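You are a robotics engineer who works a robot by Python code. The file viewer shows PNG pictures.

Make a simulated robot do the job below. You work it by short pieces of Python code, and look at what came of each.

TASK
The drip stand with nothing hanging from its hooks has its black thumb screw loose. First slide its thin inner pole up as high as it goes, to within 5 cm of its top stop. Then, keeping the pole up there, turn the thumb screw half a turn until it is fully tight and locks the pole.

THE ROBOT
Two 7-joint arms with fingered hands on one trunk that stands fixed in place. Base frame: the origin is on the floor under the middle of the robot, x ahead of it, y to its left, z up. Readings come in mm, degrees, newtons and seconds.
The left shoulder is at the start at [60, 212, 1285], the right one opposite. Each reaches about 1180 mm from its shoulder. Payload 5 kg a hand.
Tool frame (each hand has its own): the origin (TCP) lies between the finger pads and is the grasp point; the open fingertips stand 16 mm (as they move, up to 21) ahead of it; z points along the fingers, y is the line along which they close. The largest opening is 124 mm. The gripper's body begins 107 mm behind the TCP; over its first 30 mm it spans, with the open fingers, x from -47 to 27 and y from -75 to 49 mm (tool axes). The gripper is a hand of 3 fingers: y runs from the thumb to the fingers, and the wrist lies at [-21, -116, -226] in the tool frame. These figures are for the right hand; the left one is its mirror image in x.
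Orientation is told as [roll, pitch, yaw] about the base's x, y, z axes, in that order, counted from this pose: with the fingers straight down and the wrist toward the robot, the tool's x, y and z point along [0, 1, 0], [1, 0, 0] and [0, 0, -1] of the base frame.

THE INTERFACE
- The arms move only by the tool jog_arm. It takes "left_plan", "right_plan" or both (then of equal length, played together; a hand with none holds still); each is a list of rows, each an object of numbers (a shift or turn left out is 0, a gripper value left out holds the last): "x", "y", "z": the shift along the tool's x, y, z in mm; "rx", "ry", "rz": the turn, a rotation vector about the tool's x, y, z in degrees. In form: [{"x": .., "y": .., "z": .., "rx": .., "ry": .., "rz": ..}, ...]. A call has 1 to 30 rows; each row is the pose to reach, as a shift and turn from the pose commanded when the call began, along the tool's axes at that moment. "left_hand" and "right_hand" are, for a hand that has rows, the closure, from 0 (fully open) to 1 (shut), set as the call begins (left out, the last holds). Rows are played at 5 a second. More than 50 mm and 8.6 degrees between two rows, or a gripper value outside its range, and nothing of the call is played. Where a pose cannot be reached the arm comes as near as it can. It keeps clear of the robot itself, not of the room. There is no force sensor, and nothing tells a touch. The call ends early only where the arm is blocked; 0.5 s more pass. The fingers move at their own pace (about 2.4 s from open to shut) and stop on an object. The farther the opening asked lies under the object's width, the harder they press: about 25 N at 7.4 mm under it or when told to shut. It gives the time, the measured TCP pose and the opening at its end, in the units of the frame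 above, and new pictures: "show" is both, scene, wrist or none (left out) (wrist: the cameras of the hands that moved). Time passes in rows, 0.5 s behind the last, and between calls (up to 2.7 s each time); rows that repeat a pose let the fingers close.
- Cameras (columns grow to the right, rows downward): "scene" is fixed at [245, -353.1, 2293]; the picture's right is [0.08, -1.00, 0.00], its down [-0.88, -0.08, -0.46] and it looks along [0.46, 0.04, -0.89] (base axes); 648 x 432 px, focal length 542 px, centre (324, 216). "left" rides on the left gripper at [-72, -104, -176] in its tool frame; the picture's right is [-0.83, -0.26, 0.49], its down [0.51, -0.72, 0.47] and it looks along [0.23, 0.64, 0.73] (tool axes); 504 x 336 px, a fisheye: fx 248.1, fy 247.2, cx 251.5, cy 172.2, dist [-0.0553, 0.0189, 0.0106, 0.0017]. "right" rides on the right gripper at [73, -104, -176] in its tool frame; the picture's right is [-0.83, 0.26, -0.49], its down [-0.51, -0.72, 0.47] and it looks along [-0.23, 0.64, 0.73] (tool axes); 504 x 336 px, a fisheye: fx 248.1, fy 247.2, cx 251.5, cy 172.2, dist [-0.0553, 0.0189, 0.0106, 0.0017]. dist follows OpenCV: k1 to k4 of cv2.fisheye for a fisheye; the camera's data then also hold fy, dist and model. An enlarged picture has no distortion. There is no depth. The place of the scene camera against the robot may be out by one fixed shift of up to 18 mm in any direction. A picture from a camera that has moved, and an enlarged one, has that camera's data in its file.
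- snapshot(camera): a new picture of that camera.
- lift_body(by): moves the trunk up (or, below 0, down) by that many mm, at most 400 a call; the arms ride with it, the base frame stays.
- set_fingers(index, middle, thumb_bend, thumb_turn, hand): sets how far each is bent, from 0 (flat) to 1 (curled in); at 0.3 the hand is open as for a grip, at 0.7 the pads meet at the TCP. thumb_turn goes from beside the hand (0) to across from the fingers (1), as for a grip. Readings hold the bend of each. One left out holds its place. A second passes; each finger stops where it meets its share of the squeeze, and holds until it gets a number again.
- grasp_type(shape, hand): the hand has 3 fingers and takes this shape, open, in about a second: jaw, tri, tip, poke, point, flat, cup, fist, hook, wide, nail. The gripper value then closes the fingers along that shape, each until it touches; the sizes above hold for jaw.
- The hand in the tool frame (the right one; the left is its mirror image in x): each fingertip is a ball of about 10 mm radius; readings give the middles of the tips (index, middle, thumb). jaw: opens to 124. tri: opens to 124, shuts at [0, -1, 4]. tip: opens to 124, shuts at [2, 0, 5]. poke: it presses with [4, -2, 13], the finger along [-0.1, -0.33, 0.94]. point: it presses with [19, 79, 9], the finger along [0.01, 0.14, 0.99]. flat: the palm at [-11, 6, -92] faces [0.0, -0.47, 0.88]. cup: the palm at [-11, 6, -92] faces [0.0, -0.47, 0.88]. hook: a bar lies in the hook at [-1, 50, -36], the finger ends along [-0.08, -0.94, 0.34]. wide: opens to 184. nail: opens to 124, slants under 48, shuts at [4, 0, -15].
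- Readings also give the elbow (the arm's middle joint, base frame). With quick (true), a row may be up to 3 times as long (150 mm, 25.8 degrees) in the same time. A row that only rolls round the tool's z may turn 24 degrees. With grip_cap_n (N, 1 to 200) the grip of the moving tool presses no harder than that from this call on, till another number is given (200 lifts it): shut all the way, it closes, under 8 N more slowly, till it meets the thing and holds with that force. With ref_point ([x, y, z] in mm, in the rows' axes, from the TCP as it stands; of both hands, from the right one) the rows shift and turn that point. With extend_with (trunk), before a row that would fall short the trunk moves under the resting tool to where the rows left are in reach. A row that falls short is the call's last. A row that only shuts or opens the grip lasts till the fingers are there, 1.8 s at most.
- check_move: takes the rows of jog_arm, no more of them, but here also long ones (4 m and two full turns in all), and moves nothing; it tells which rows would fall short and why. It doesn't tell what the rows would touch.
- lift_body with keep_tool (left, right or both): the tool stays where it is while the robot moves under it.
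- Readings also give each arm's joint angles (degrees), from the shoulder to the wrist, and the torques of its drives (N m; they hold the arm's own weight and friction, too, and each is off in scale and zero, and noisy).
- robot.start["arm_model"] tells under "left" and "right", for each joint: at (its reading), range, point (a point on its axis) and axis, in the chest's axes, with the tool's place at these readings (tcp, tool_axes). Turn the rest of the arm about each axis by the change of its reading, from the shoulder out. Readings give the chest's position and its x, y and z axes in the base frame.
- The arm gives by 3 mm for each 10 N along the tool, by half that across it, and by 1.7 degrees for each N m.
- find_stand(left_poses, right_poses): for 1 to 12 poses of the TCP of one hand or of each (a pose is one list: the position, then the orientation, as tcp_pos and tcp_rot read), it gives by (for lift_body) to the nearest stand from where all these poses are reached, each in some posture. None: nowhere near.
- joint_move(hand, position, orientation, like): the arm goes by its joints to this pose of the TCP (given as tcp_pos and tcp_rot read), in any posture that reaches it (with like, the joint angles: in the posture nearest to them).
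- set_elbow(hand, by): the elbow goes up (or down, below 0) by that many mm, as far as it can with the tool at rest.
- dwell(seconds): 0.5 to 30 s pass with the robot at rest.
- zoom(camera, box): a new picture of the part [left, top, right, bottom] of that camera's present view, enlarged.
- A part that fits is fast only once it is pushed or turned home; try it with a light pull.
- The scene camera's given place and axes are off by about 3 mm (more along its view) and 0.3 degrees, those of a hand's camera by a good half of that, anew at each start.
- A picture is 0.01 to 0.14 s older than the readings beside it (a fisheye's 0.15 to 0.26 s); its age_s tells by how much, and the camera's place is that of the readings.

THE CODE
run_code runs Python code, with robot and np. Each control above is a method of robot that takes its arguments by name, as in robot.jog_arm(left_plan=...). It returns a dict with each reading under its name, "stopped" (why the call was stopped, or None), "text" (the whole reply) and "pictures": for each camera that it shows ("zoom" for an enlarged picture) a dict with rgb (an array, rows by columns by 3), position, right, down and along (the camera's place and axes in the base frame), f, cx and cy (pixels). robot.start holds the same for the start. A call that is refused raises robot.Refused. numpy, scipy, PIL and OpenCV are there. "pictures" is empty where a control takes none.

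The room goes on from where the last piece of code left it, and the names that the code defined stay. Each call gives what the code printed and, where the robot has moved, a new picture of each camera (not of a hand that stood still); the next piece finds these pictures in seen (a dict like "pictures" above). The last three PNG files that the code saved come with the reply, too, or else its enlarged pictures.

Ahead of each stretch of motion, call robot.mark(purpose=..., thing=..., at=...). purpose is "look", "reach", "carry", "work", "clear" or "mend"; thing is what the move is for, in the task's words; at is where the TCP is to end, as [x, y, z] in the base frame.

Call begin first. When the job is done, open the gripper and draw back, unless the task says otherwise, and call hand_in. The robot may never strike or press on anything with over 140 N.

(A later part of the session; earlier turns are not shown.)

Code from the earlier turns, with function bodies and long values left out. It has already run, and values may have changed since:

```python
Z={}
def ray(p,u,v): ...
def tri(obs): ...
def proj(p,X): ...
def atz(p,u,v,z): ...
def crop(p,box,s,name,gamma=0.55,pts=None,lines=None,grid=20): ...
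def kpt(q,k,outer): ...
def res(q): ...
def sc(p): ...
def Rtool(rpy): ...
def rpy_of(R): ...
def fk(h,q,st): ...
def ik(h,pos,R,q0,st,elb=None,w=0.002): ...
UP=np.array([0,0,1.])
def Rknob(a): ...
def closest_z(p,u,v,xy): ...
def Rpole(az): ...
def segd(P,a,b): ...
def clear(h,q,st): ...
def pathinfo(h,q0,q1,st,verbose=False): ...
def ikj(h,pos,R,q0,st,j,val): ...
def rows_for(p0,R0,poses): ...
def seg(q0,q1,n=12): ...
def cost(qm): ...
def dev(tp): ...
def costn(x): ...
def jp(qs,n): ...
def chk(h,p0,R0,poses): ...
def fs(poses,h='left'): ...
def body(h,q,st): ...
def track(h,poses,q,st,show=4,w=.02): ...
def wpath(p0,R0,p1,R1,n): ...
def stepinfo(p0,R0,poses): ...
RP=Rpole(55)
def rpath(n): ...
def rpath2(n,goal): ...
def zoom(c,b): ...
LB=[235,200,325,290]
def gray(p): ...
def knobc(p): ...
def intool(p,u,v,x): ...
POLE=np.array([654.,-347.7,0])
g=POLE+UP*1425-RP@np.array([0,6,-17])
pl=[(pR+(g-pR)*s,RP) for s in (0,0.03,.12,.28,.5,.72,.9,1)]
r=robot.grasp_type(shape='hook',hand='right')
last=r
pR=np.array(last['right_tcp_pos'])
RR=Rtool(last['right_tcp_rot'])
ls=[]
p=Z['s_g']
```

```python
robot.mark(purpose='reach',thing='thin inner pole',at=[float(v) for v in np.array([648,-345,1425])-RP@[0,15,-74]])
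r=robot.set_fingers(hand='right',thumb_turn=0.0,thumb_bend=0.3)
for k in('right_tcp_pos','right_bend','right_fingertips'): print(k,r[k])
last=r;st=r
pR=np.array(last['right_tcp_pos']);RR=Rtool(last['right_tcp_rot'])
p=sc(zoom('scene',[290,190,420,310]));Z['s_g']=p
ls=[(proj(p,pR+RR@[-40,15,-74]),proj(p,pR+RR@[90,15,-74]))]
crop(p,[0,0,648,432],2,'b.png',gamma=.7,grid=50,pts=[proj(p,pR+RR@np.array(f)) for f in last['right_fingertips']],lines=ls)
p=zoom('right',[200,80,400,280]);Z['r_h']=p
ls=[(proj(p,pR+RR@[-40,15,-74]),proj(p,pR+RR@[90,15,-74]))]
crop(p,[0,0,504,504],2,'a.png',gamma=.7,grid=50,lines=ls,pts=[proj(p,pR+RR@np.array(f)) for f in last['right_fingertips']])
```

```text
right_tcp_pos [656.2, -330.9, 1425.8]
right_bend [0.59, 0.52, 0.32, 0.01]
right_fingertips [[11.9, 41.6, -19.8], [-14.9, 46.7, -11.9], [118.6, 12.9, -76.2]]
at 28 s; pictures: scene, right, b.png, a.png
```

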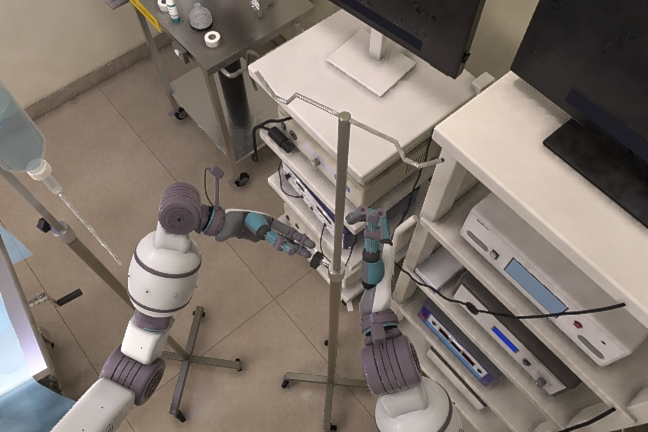

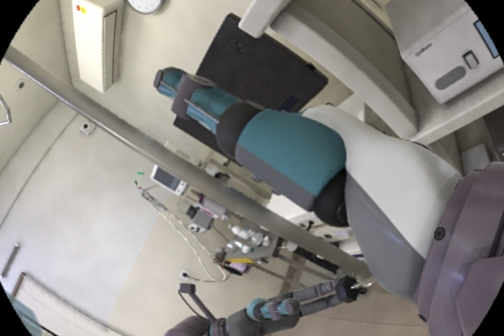

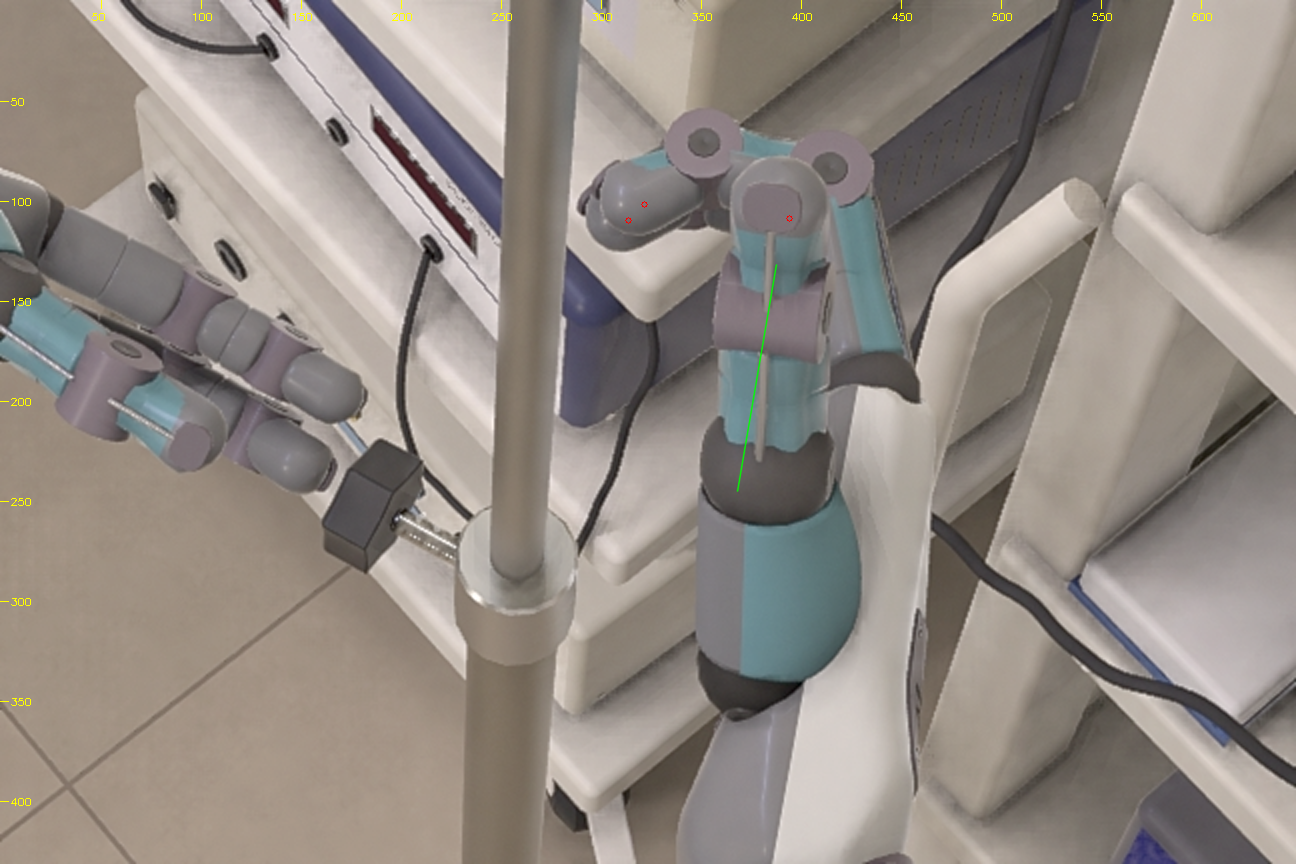

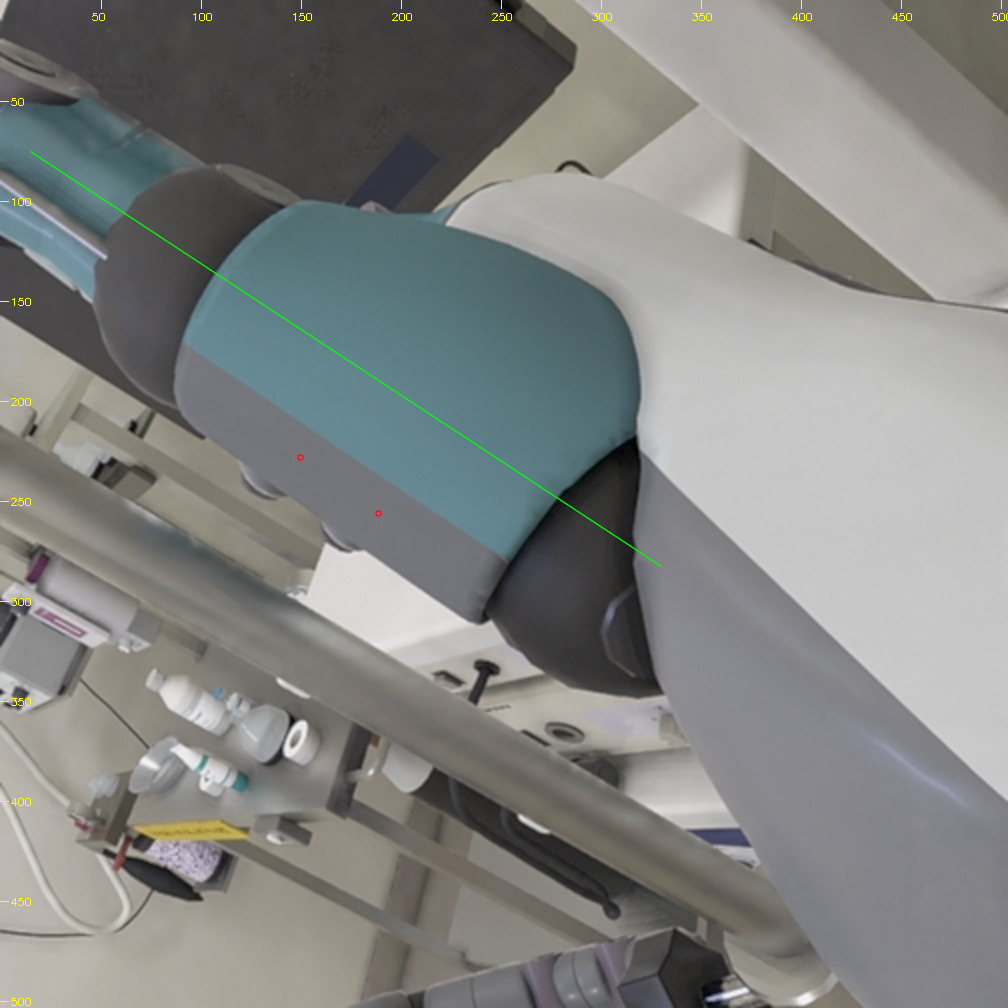

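```python
r=robot.set_fingers(hand='right',thumb_bend=0.0)
for k in('right_tcp_pos','right_bend','right_fingertips'): print(k,r[k])
last=r;st=r
pR=np.array(last['right_tcp_pos']);RR=Rtool(last['right_tcp_rot'])
p=sc(zoom('scene',[290,190,420,310]));Z['s_g']=p
ls=[(proj(p,pR+RR@[-40,15,-74]),proj(p,pR+RR@[90,15,-74]))]
crop(p,[0,0,648,432],2,'b.png',gamma=.7,grid=50,pts=[proj(p,pR+RR@np.array(f)) for f in last['right_fingertips']],lines=ls)
p=zoom('right',[150,80,400,330]);Z['r_h']=p
ls=[(proj(p,pR+RR@[-40,15,-74]),proj(p,pR+RR@[90,15,-74]))]
crop(p,[0,0,504,504],2,'a.png',gamma=.7,grid=50,lines=ls,pts=[proj(p,pR+RR@np.array(f)) for f in last['right_fingertips']])
Z['l_c1']=p=zoom('left',LB);crop(p,[0,0,504,504],2,'c.png',gamma=.7,grid=50)
```

```text
right_tcp_pos [656.2, -330.9, 1425.7]
right_bend [0.59, 0.52, 0.01, 0.02]
right_fingertips [[11.9, 41.6, -19.8], [-14.9, 46.7, -11.9], [133.5, -56.6, -111.2]]
at 29 s; pictures: scene, right, b.png, a.png, c.png
```

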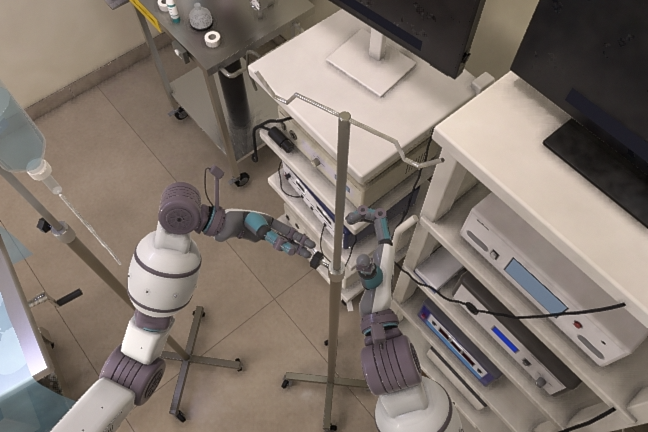

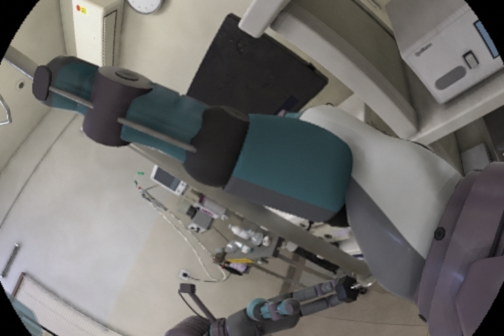

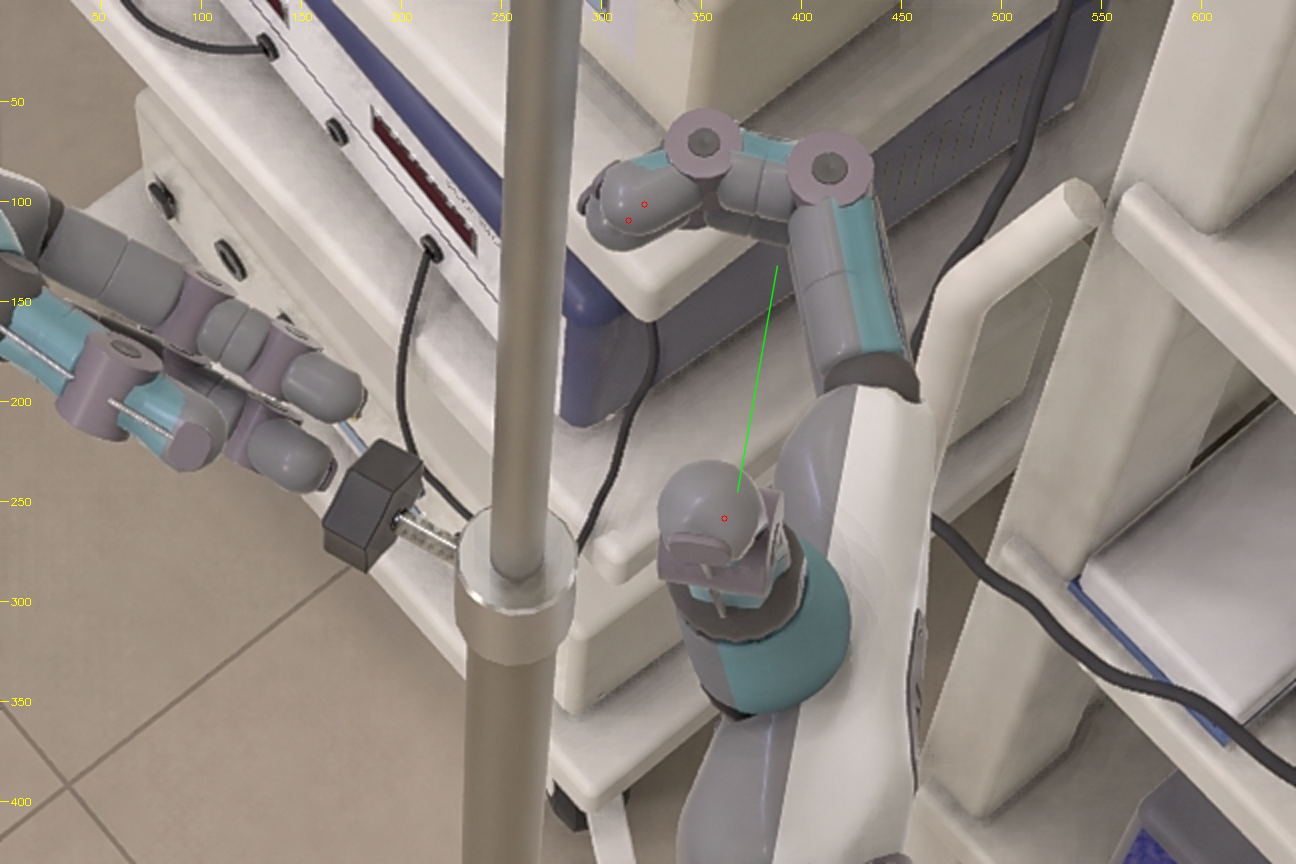

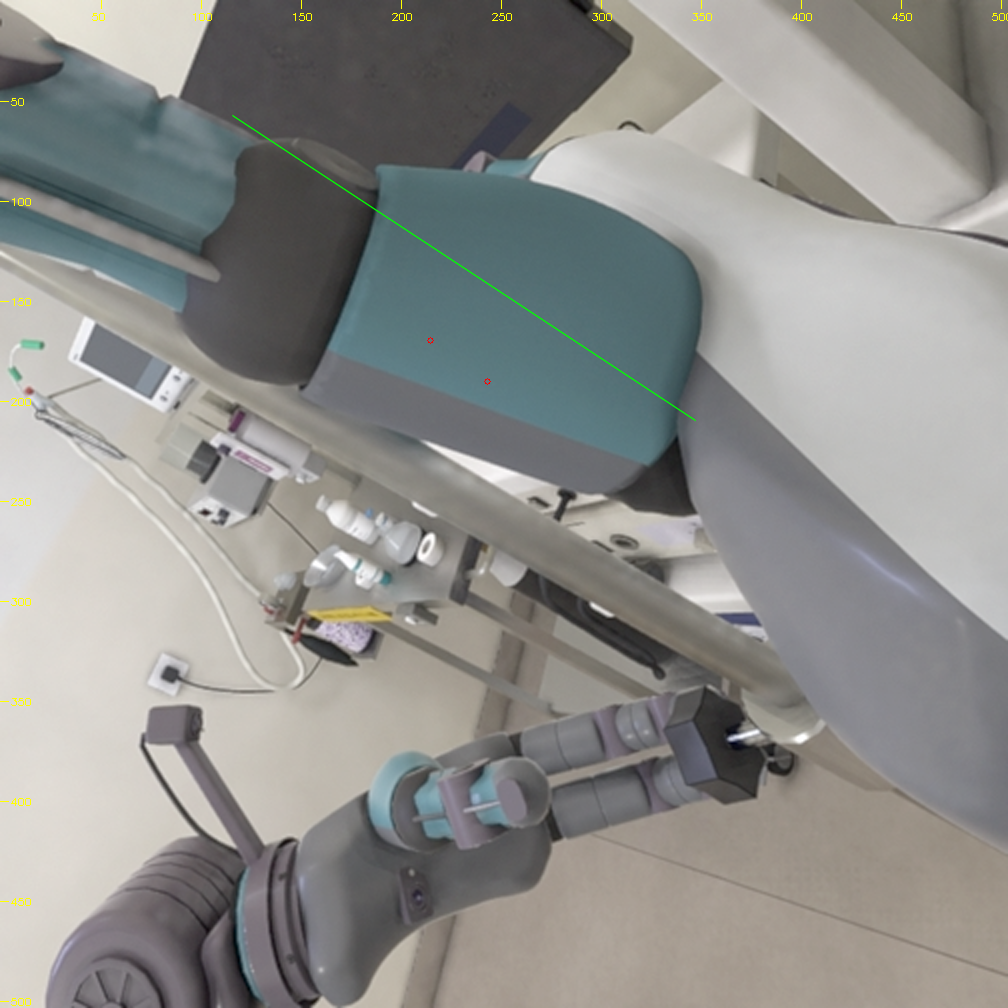

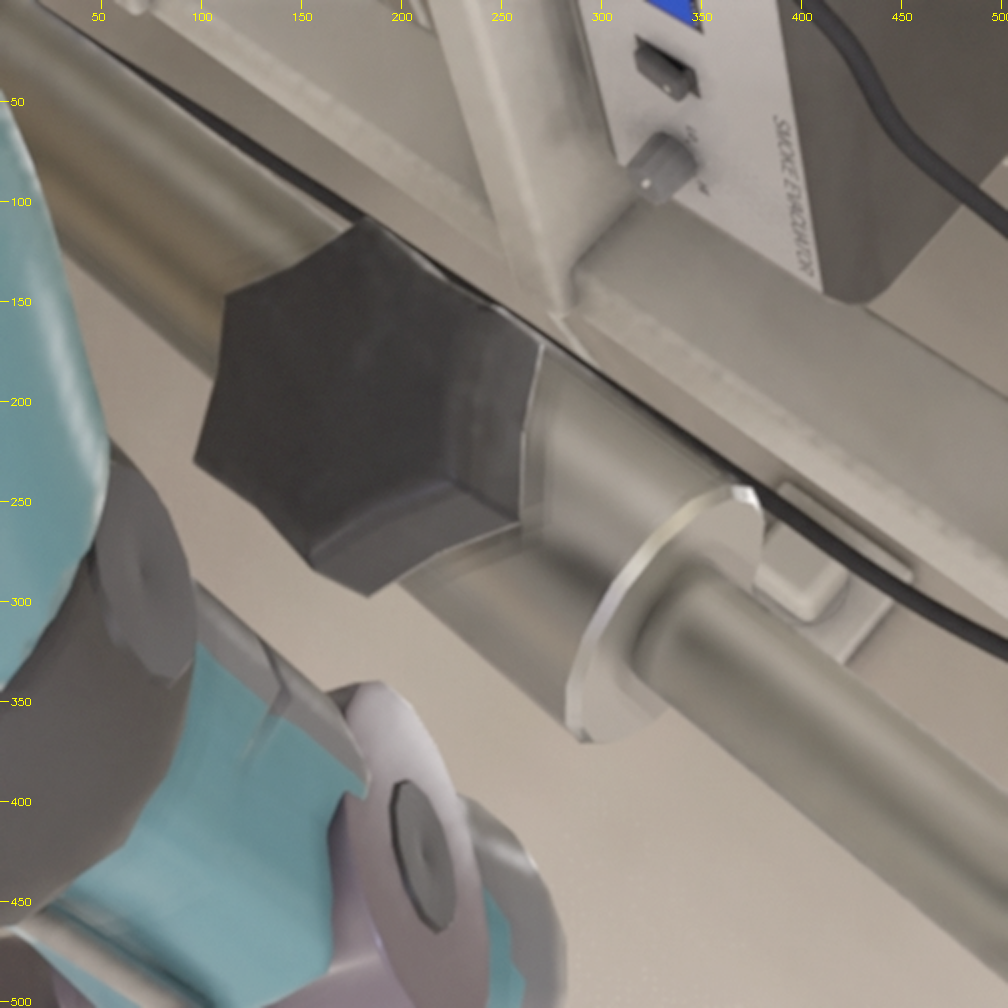

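```python
POLE=np.array([646.2,-347.8,0])   # scene estimate, corrected by the fingertips' offset
g=POLE+UP*1425.7-RP@np.array([0,18,-75])
print(RR.T@(g-pR))
robot.mark(purpose='reach',thing='thin inner pole',at=[float(v) for v in g])
r=robot.jog_arm(right_plan=rows_for(pR,RR,[(pR+(g-pR)*s,RP) for s in (.15,.45,.75,.93,1)]))
print(r['right_tcp_pos'],r['stopped'])
r=robot.set_fingers(hand='right',index=1.0,middle=1.0)
for k in('right_tcp_pos','right_bend','right_fingertips','right_joint torques'): print(k,r[k])
last=r;st=r
pR=np.array(last['right_tcp_pos']);RR=Rtool(last['right_tcp_rot'])
p=sc(zoom('scene',[280,190,400,300]));Z['s_g']=p
crop(p,[0,0,648,432],2,'b.png',gamma=.7,grid=50,pts=[proj(p,pR+RR@np.array(f)) for f in last['right_fingertips']])
p=zoom('left',[340,220,450,336]);crop(p,[0,0,504,504],2,'c.png',gamma=.7,grid=50)
print(knobc(Z['l_c1']),knobc(zoom('left',LB)))
```

```text
[ -0.  -16.6  55.4]
[674.7, -276.6, 1426.8] None
right_tcp_pos [674.7, -276.9, 1426.9]
right_bend [0.79, 0.76, 0.0, 0.04]
right_fingertips [[10.4, 10.8, -30.6], [-15.4, 13.1, -20.9], [131.7, -57.7, -111.8]]
right_joint torques [27.06, 17.5, 12.02, -3.1, -0.73, 1.96, 0.31]
[(array([447.5,  60. ]), 12486), (array([182.8, 201.9]), 21309)] [(array([447.9,  57.4]), 11873), (array([183. , 202.9]), 20983)]
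at 32 s; pictures: scene, right, b.png, c.png
```

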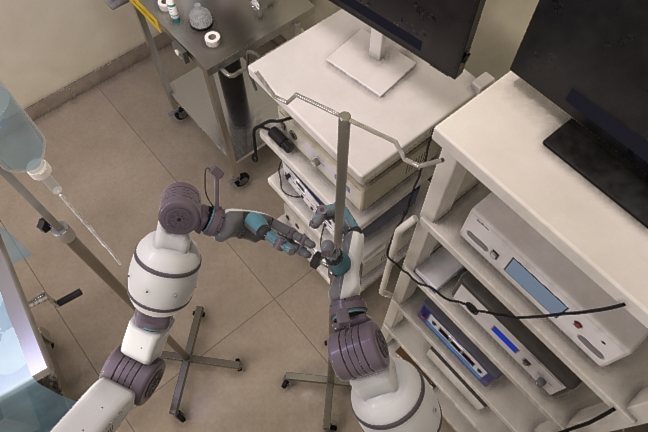

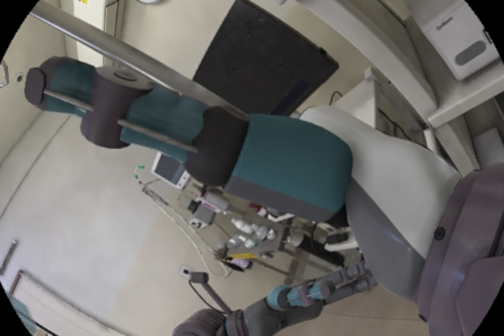

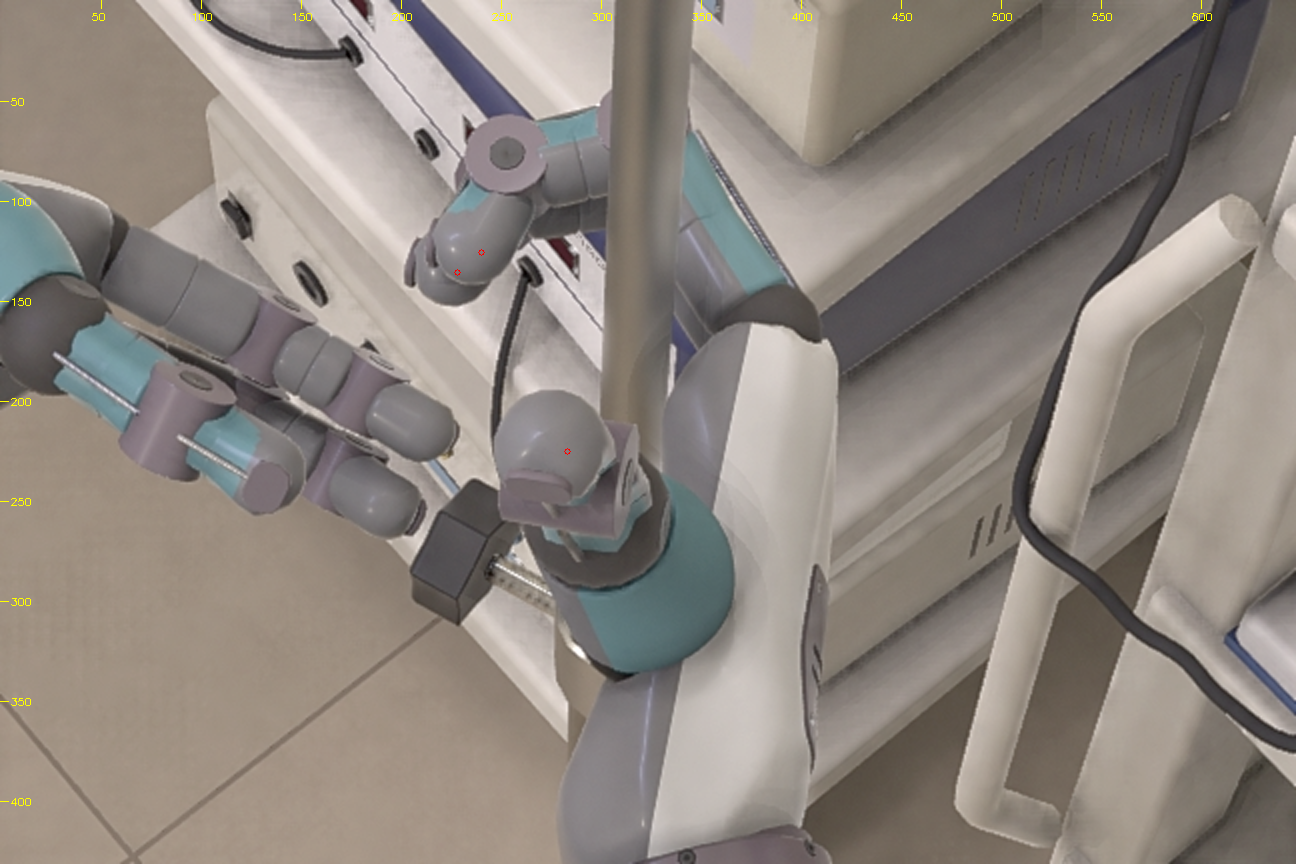

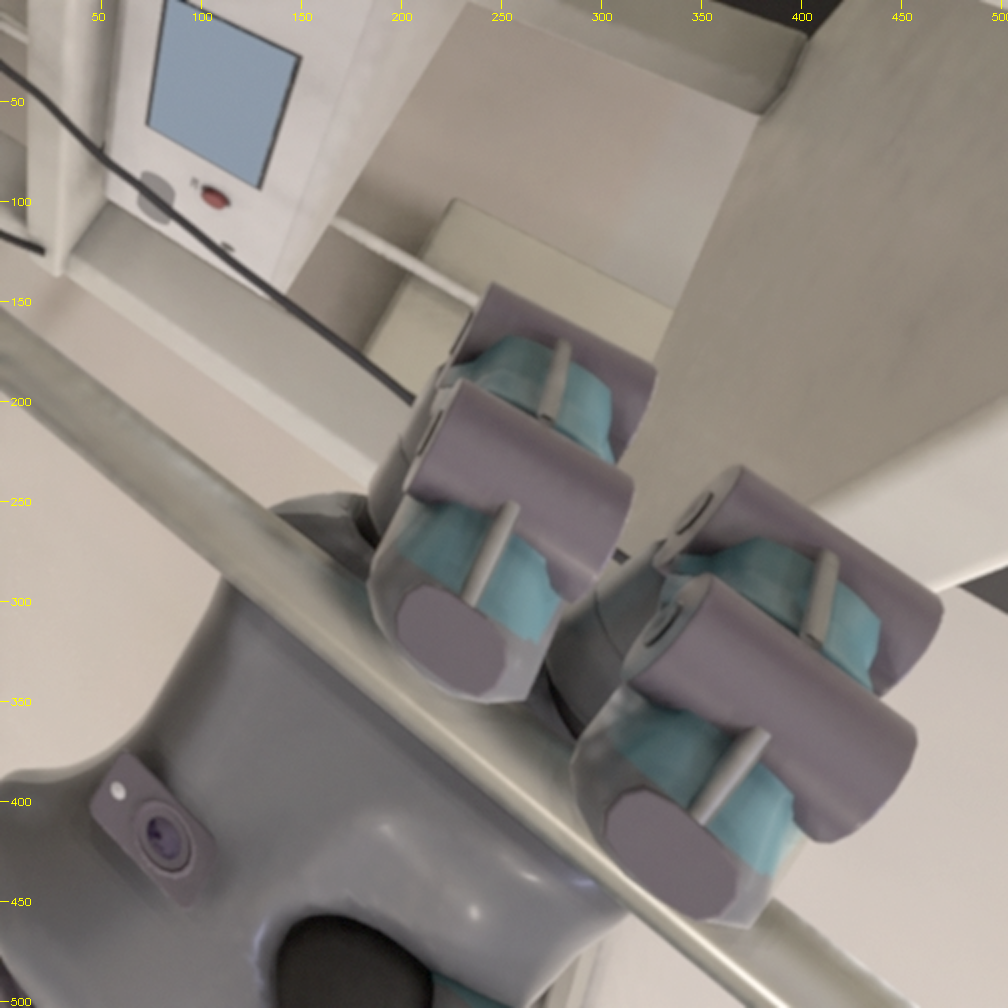

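```python
r=robot.dwell(seconds=1.5)
for k in('clock','right_tcp_pos','right_bend','right_fingertips','right_joint torques'): print(k,r[k])
last=r;st=r
pR=np.array(last['right_tcp_pos']);RR=Rtool(last['right_tcp_rot'])
p=sc(zoom('scene',[280,190,400,300]));Z['s_g']=p
crop(p,[0,0,648,432],2,'b.png',gamma=.7,grid=50,pts=[proj(p,pR+RR@np.array(f)) for f in last['right_fingertips']])
p=zoom('left',[340,220,450,336]);crop(p,[0,0,504,504],2,'c.png',gamma=.7,grid=50)
print(knobc(Z['l_c1']),knobc(zoom('left',LB)))
```

```text
clock 33.4
right_tcp_pos [676.1, -276.8, 1426.6]
right_bend [0.99, 0.98, 0.0, 0.04]
right_fingertips [[8.0, -7.1, -67.7], [-14.0, -10.0, -65.1], [131.7, -57.7, -111.8]]
right_joint torques [26.46, 19.1, 10.32, -2.44, -0.2, 1.74, -0.01]
[(array([447.5,  60. ]), 12486), (array([182.8, 201.9]), 21309)] [(array([459.1,  44.6]), 8056), (array([181.6, 204.7]), 20455)]
at 33 s; pictures: scene, right, b.png, c.png
```

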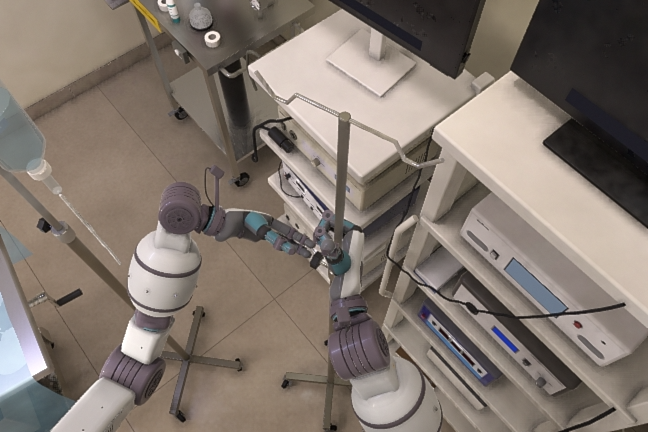

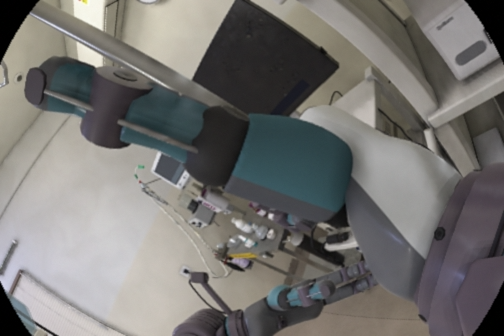

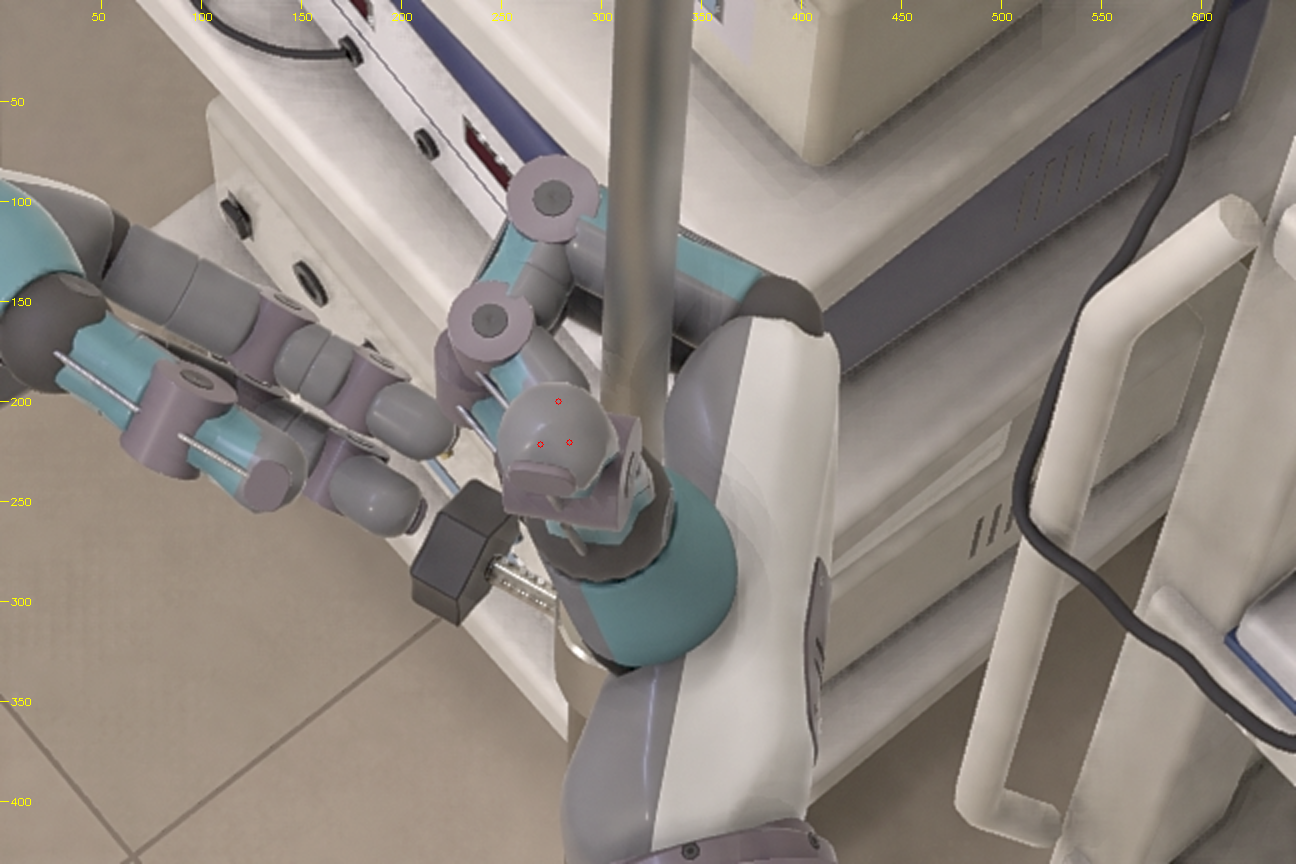

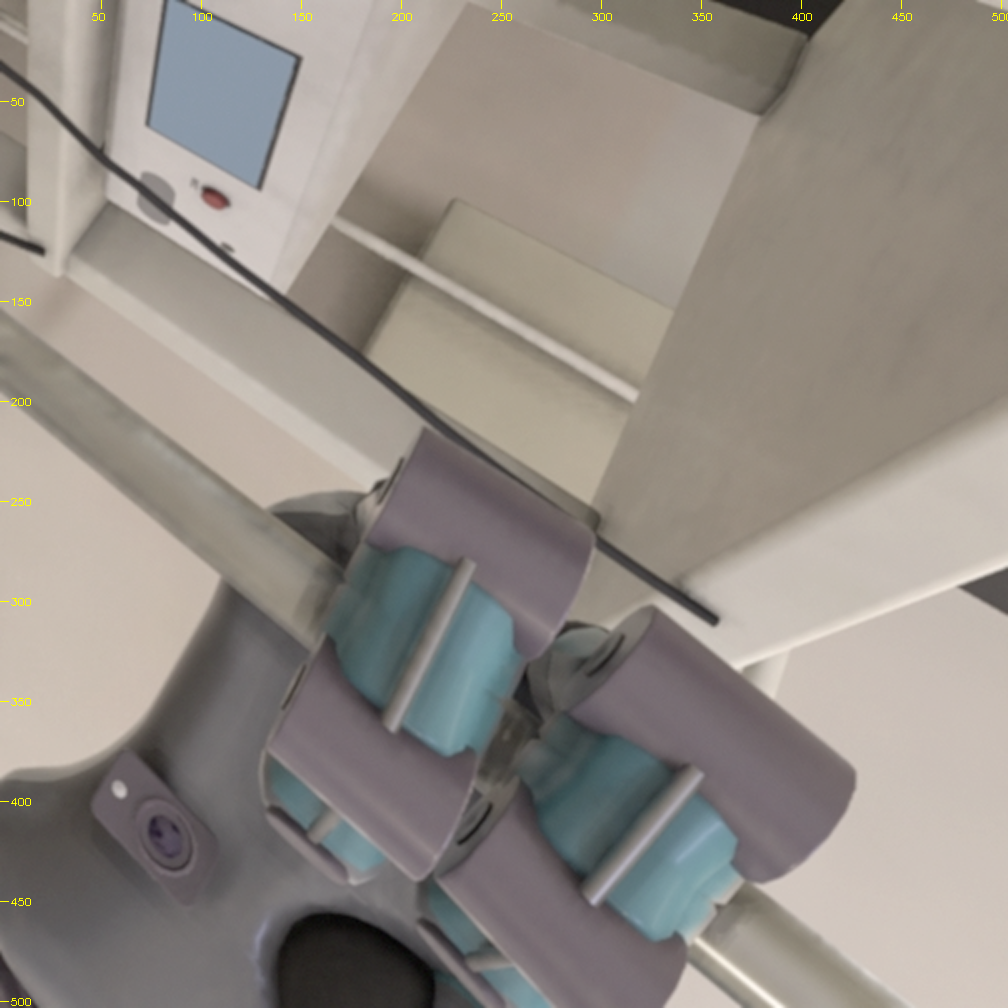

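```python
p=sc(zoom('scene',[305,200,365,260]));Z['s_g']=p
print(p['rgb'].shape,p['f'])
crop(p,[0,0,648,432],2,'b.png',gamma=.6,grid=50,pts=[proj(p,pR+RR@np.array(f)) for f in last['right_fingertips']],
 lines=[(proj(p,pR+RR@[10,y,-110]),proj(p,pR+RR@[10,y,-20])) for y in(-20,0,20,40)]+[(proj(p,pR+RR@[10,-20,z]),proj(p,pR+RR@[10,40,z])) for z in(-100,-80,-60,-40)])
```

```text
(432, 648, 3) 3905.0
at 33 s; pictures: b.png
```

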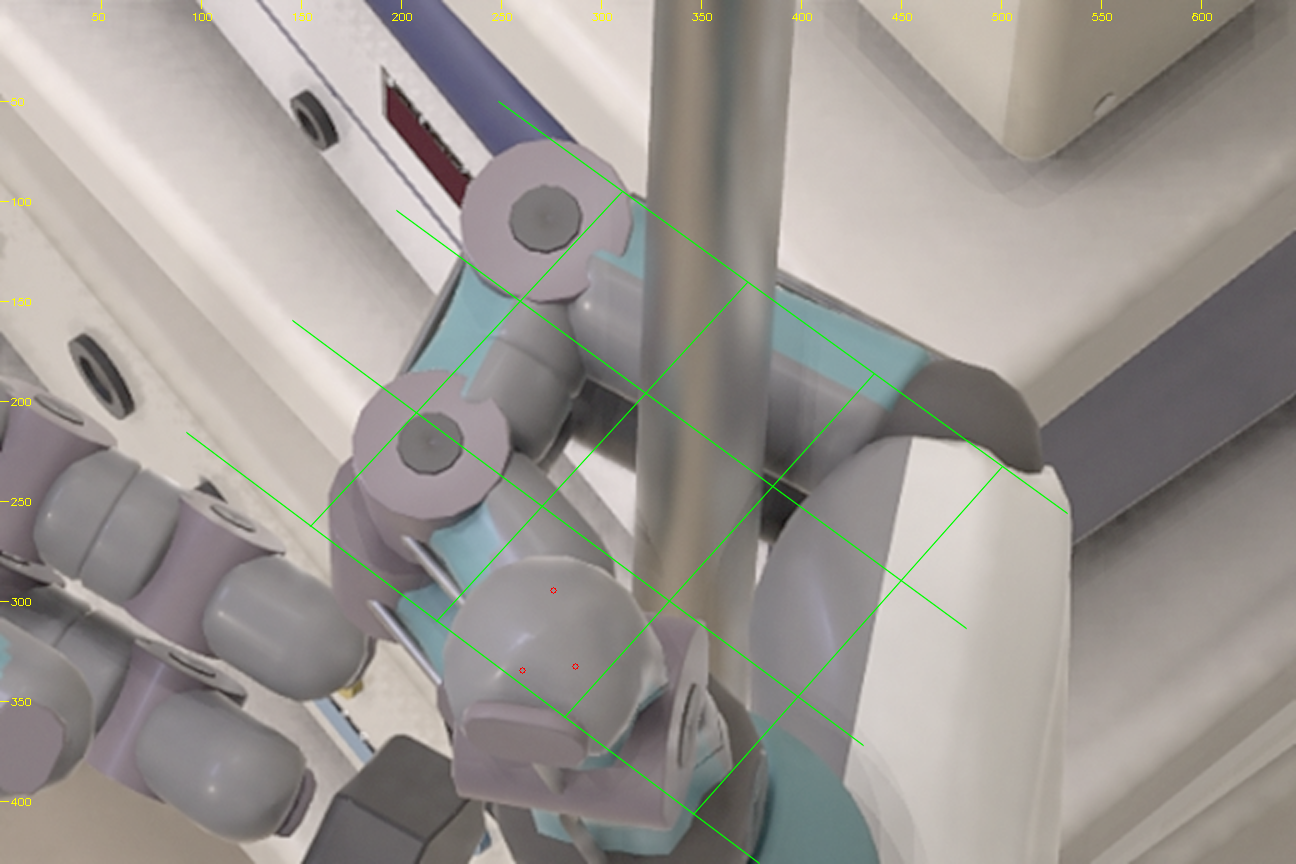

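```python
def look(tag=''):
    global pR,RR
    pR=np.array(last['right_tcp_pos']);RR=Rtool(last['right_tcp_rot'])
    for k in('clock','right_tcp_pos','right_tcp_rot','right_bend','right_fingertips','right_joint torques'): print(k,last[k])
    p=sc(zoom('scene',[285,185,395,285]))
    crop(p,[0,0,648,432],2,'b.png',gamma=.7,grid=50,pts=[proj(p,pR+RR@np.array(f)) for f in last['right_fingertips']])
    p=zoom('left',[340,226,470,336]);crop(p,[0,0,504,504],2,'c.png',gamma=.7,grid=50)
    print(knobc(zoom('left',LB)))
r=robot.set_fingers(hand='right',thumb_turn=0.3,thumb_bend=0.9);print(r['right_bend'],r['right_fingertips'][2])
r=robot.dwell(seconds=1.5);last=r;st=r
look()
```

```text
[1.0, 1.0, 0.8, 0.22] [97.8, 2.8, -35.8]
clock 36.2
right_tcp_pos [676.1, -276.3, 1426.5]
right_tcp_rot [89.5, 0.0, -34.7]
right_bend [1.0, 1.0, 0.86, 0.16]
right_fingertips [[10.7, -4.8, -71.3], [-14.5, -9.6, -69.7], [70.2, 26.7, -39.9]]
right_joint torques [26.72, 17.93, 11.15, -2.34, -0.3, 1.72, 0.49]
[(array([447.6,  59.7]), 12425), (array([182.3, 208.4]), 21213)]
at 36 s; pictures: scene, right, b.png, c.png
```

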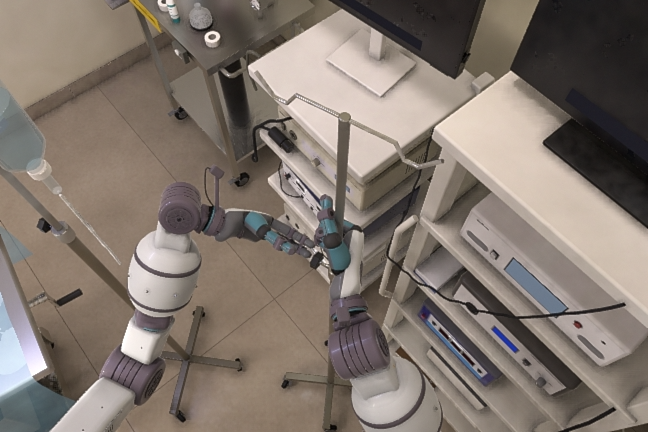

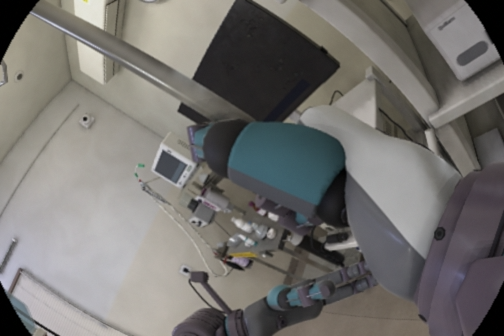

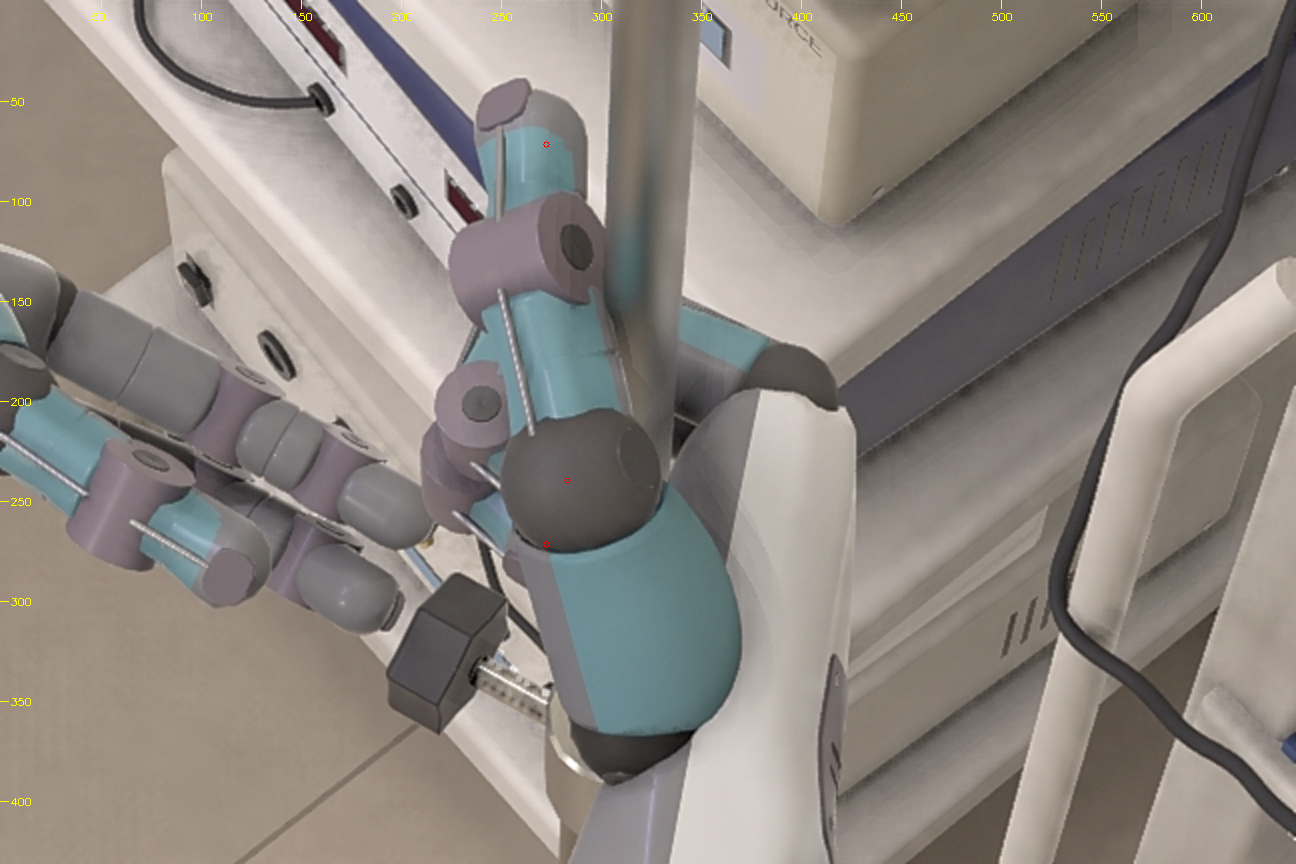

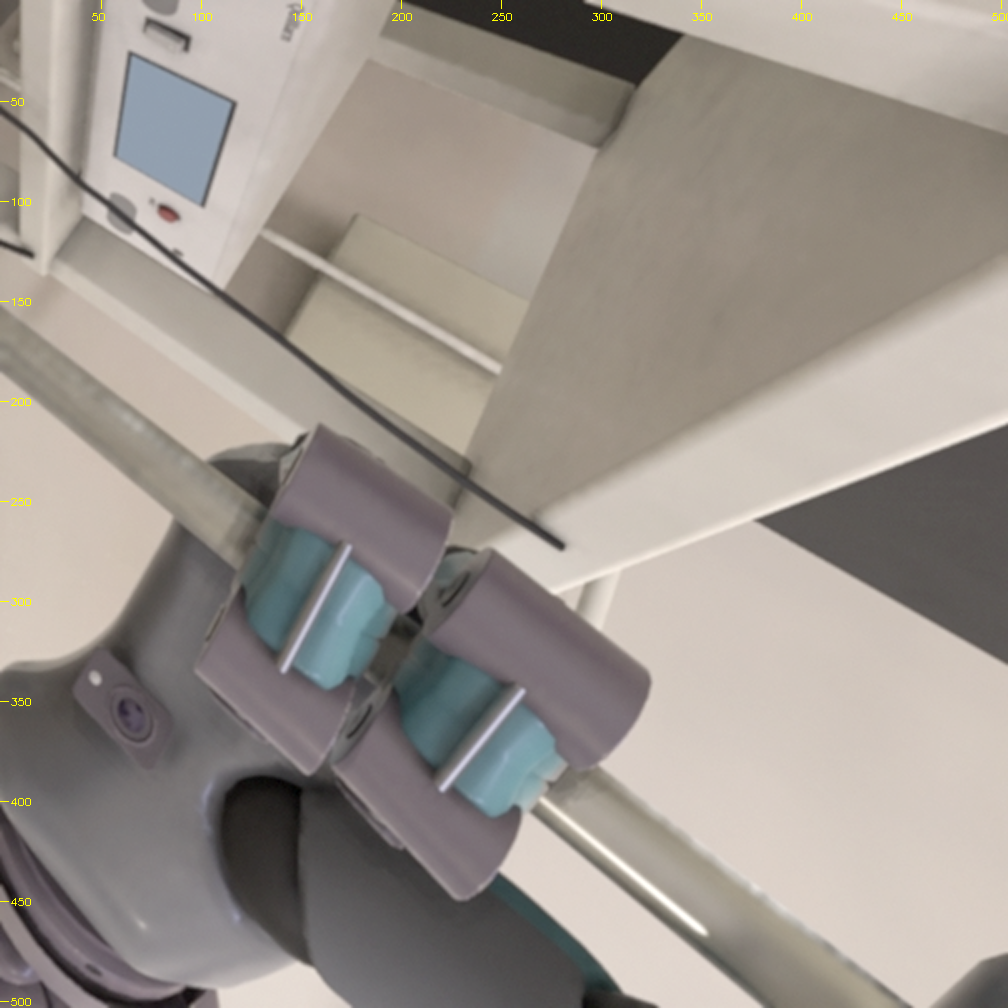

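```python
r=robot.set_fingers(hand='right',thumb_turn=0.0,thumb_bend=0.9);print(r['right_bend'],r['right_fingertips'][2])
r=robot.dwell(seconds=0.8);last=r;st=r
look()
```

```text
[1.0, 1.0, 0.93, 0.15] [65.1, 44.3, -56.3]
clock 38.0
right_tcp_pos [675.9, -276.5, 1423.5]
right_tcp_rot [87.0, -1.1, -34.9]
right_bend [1.0, 1.0, 0.94, 0.15]
right_fingertips [[10.0, -5.5, -70.8], [-14.5, -9.6, -69.7], [66.0, 42.9, -57.4]]
right_joint torques [30.68, 15.6, 14.82, -3.86, -0.56, 4.04, 2.0]
[(array([450.9,  57. ]), 11293), (array([199.5, 217.2]), 20126)]
at 38 s; pictures: scene, b.png, c.png
```

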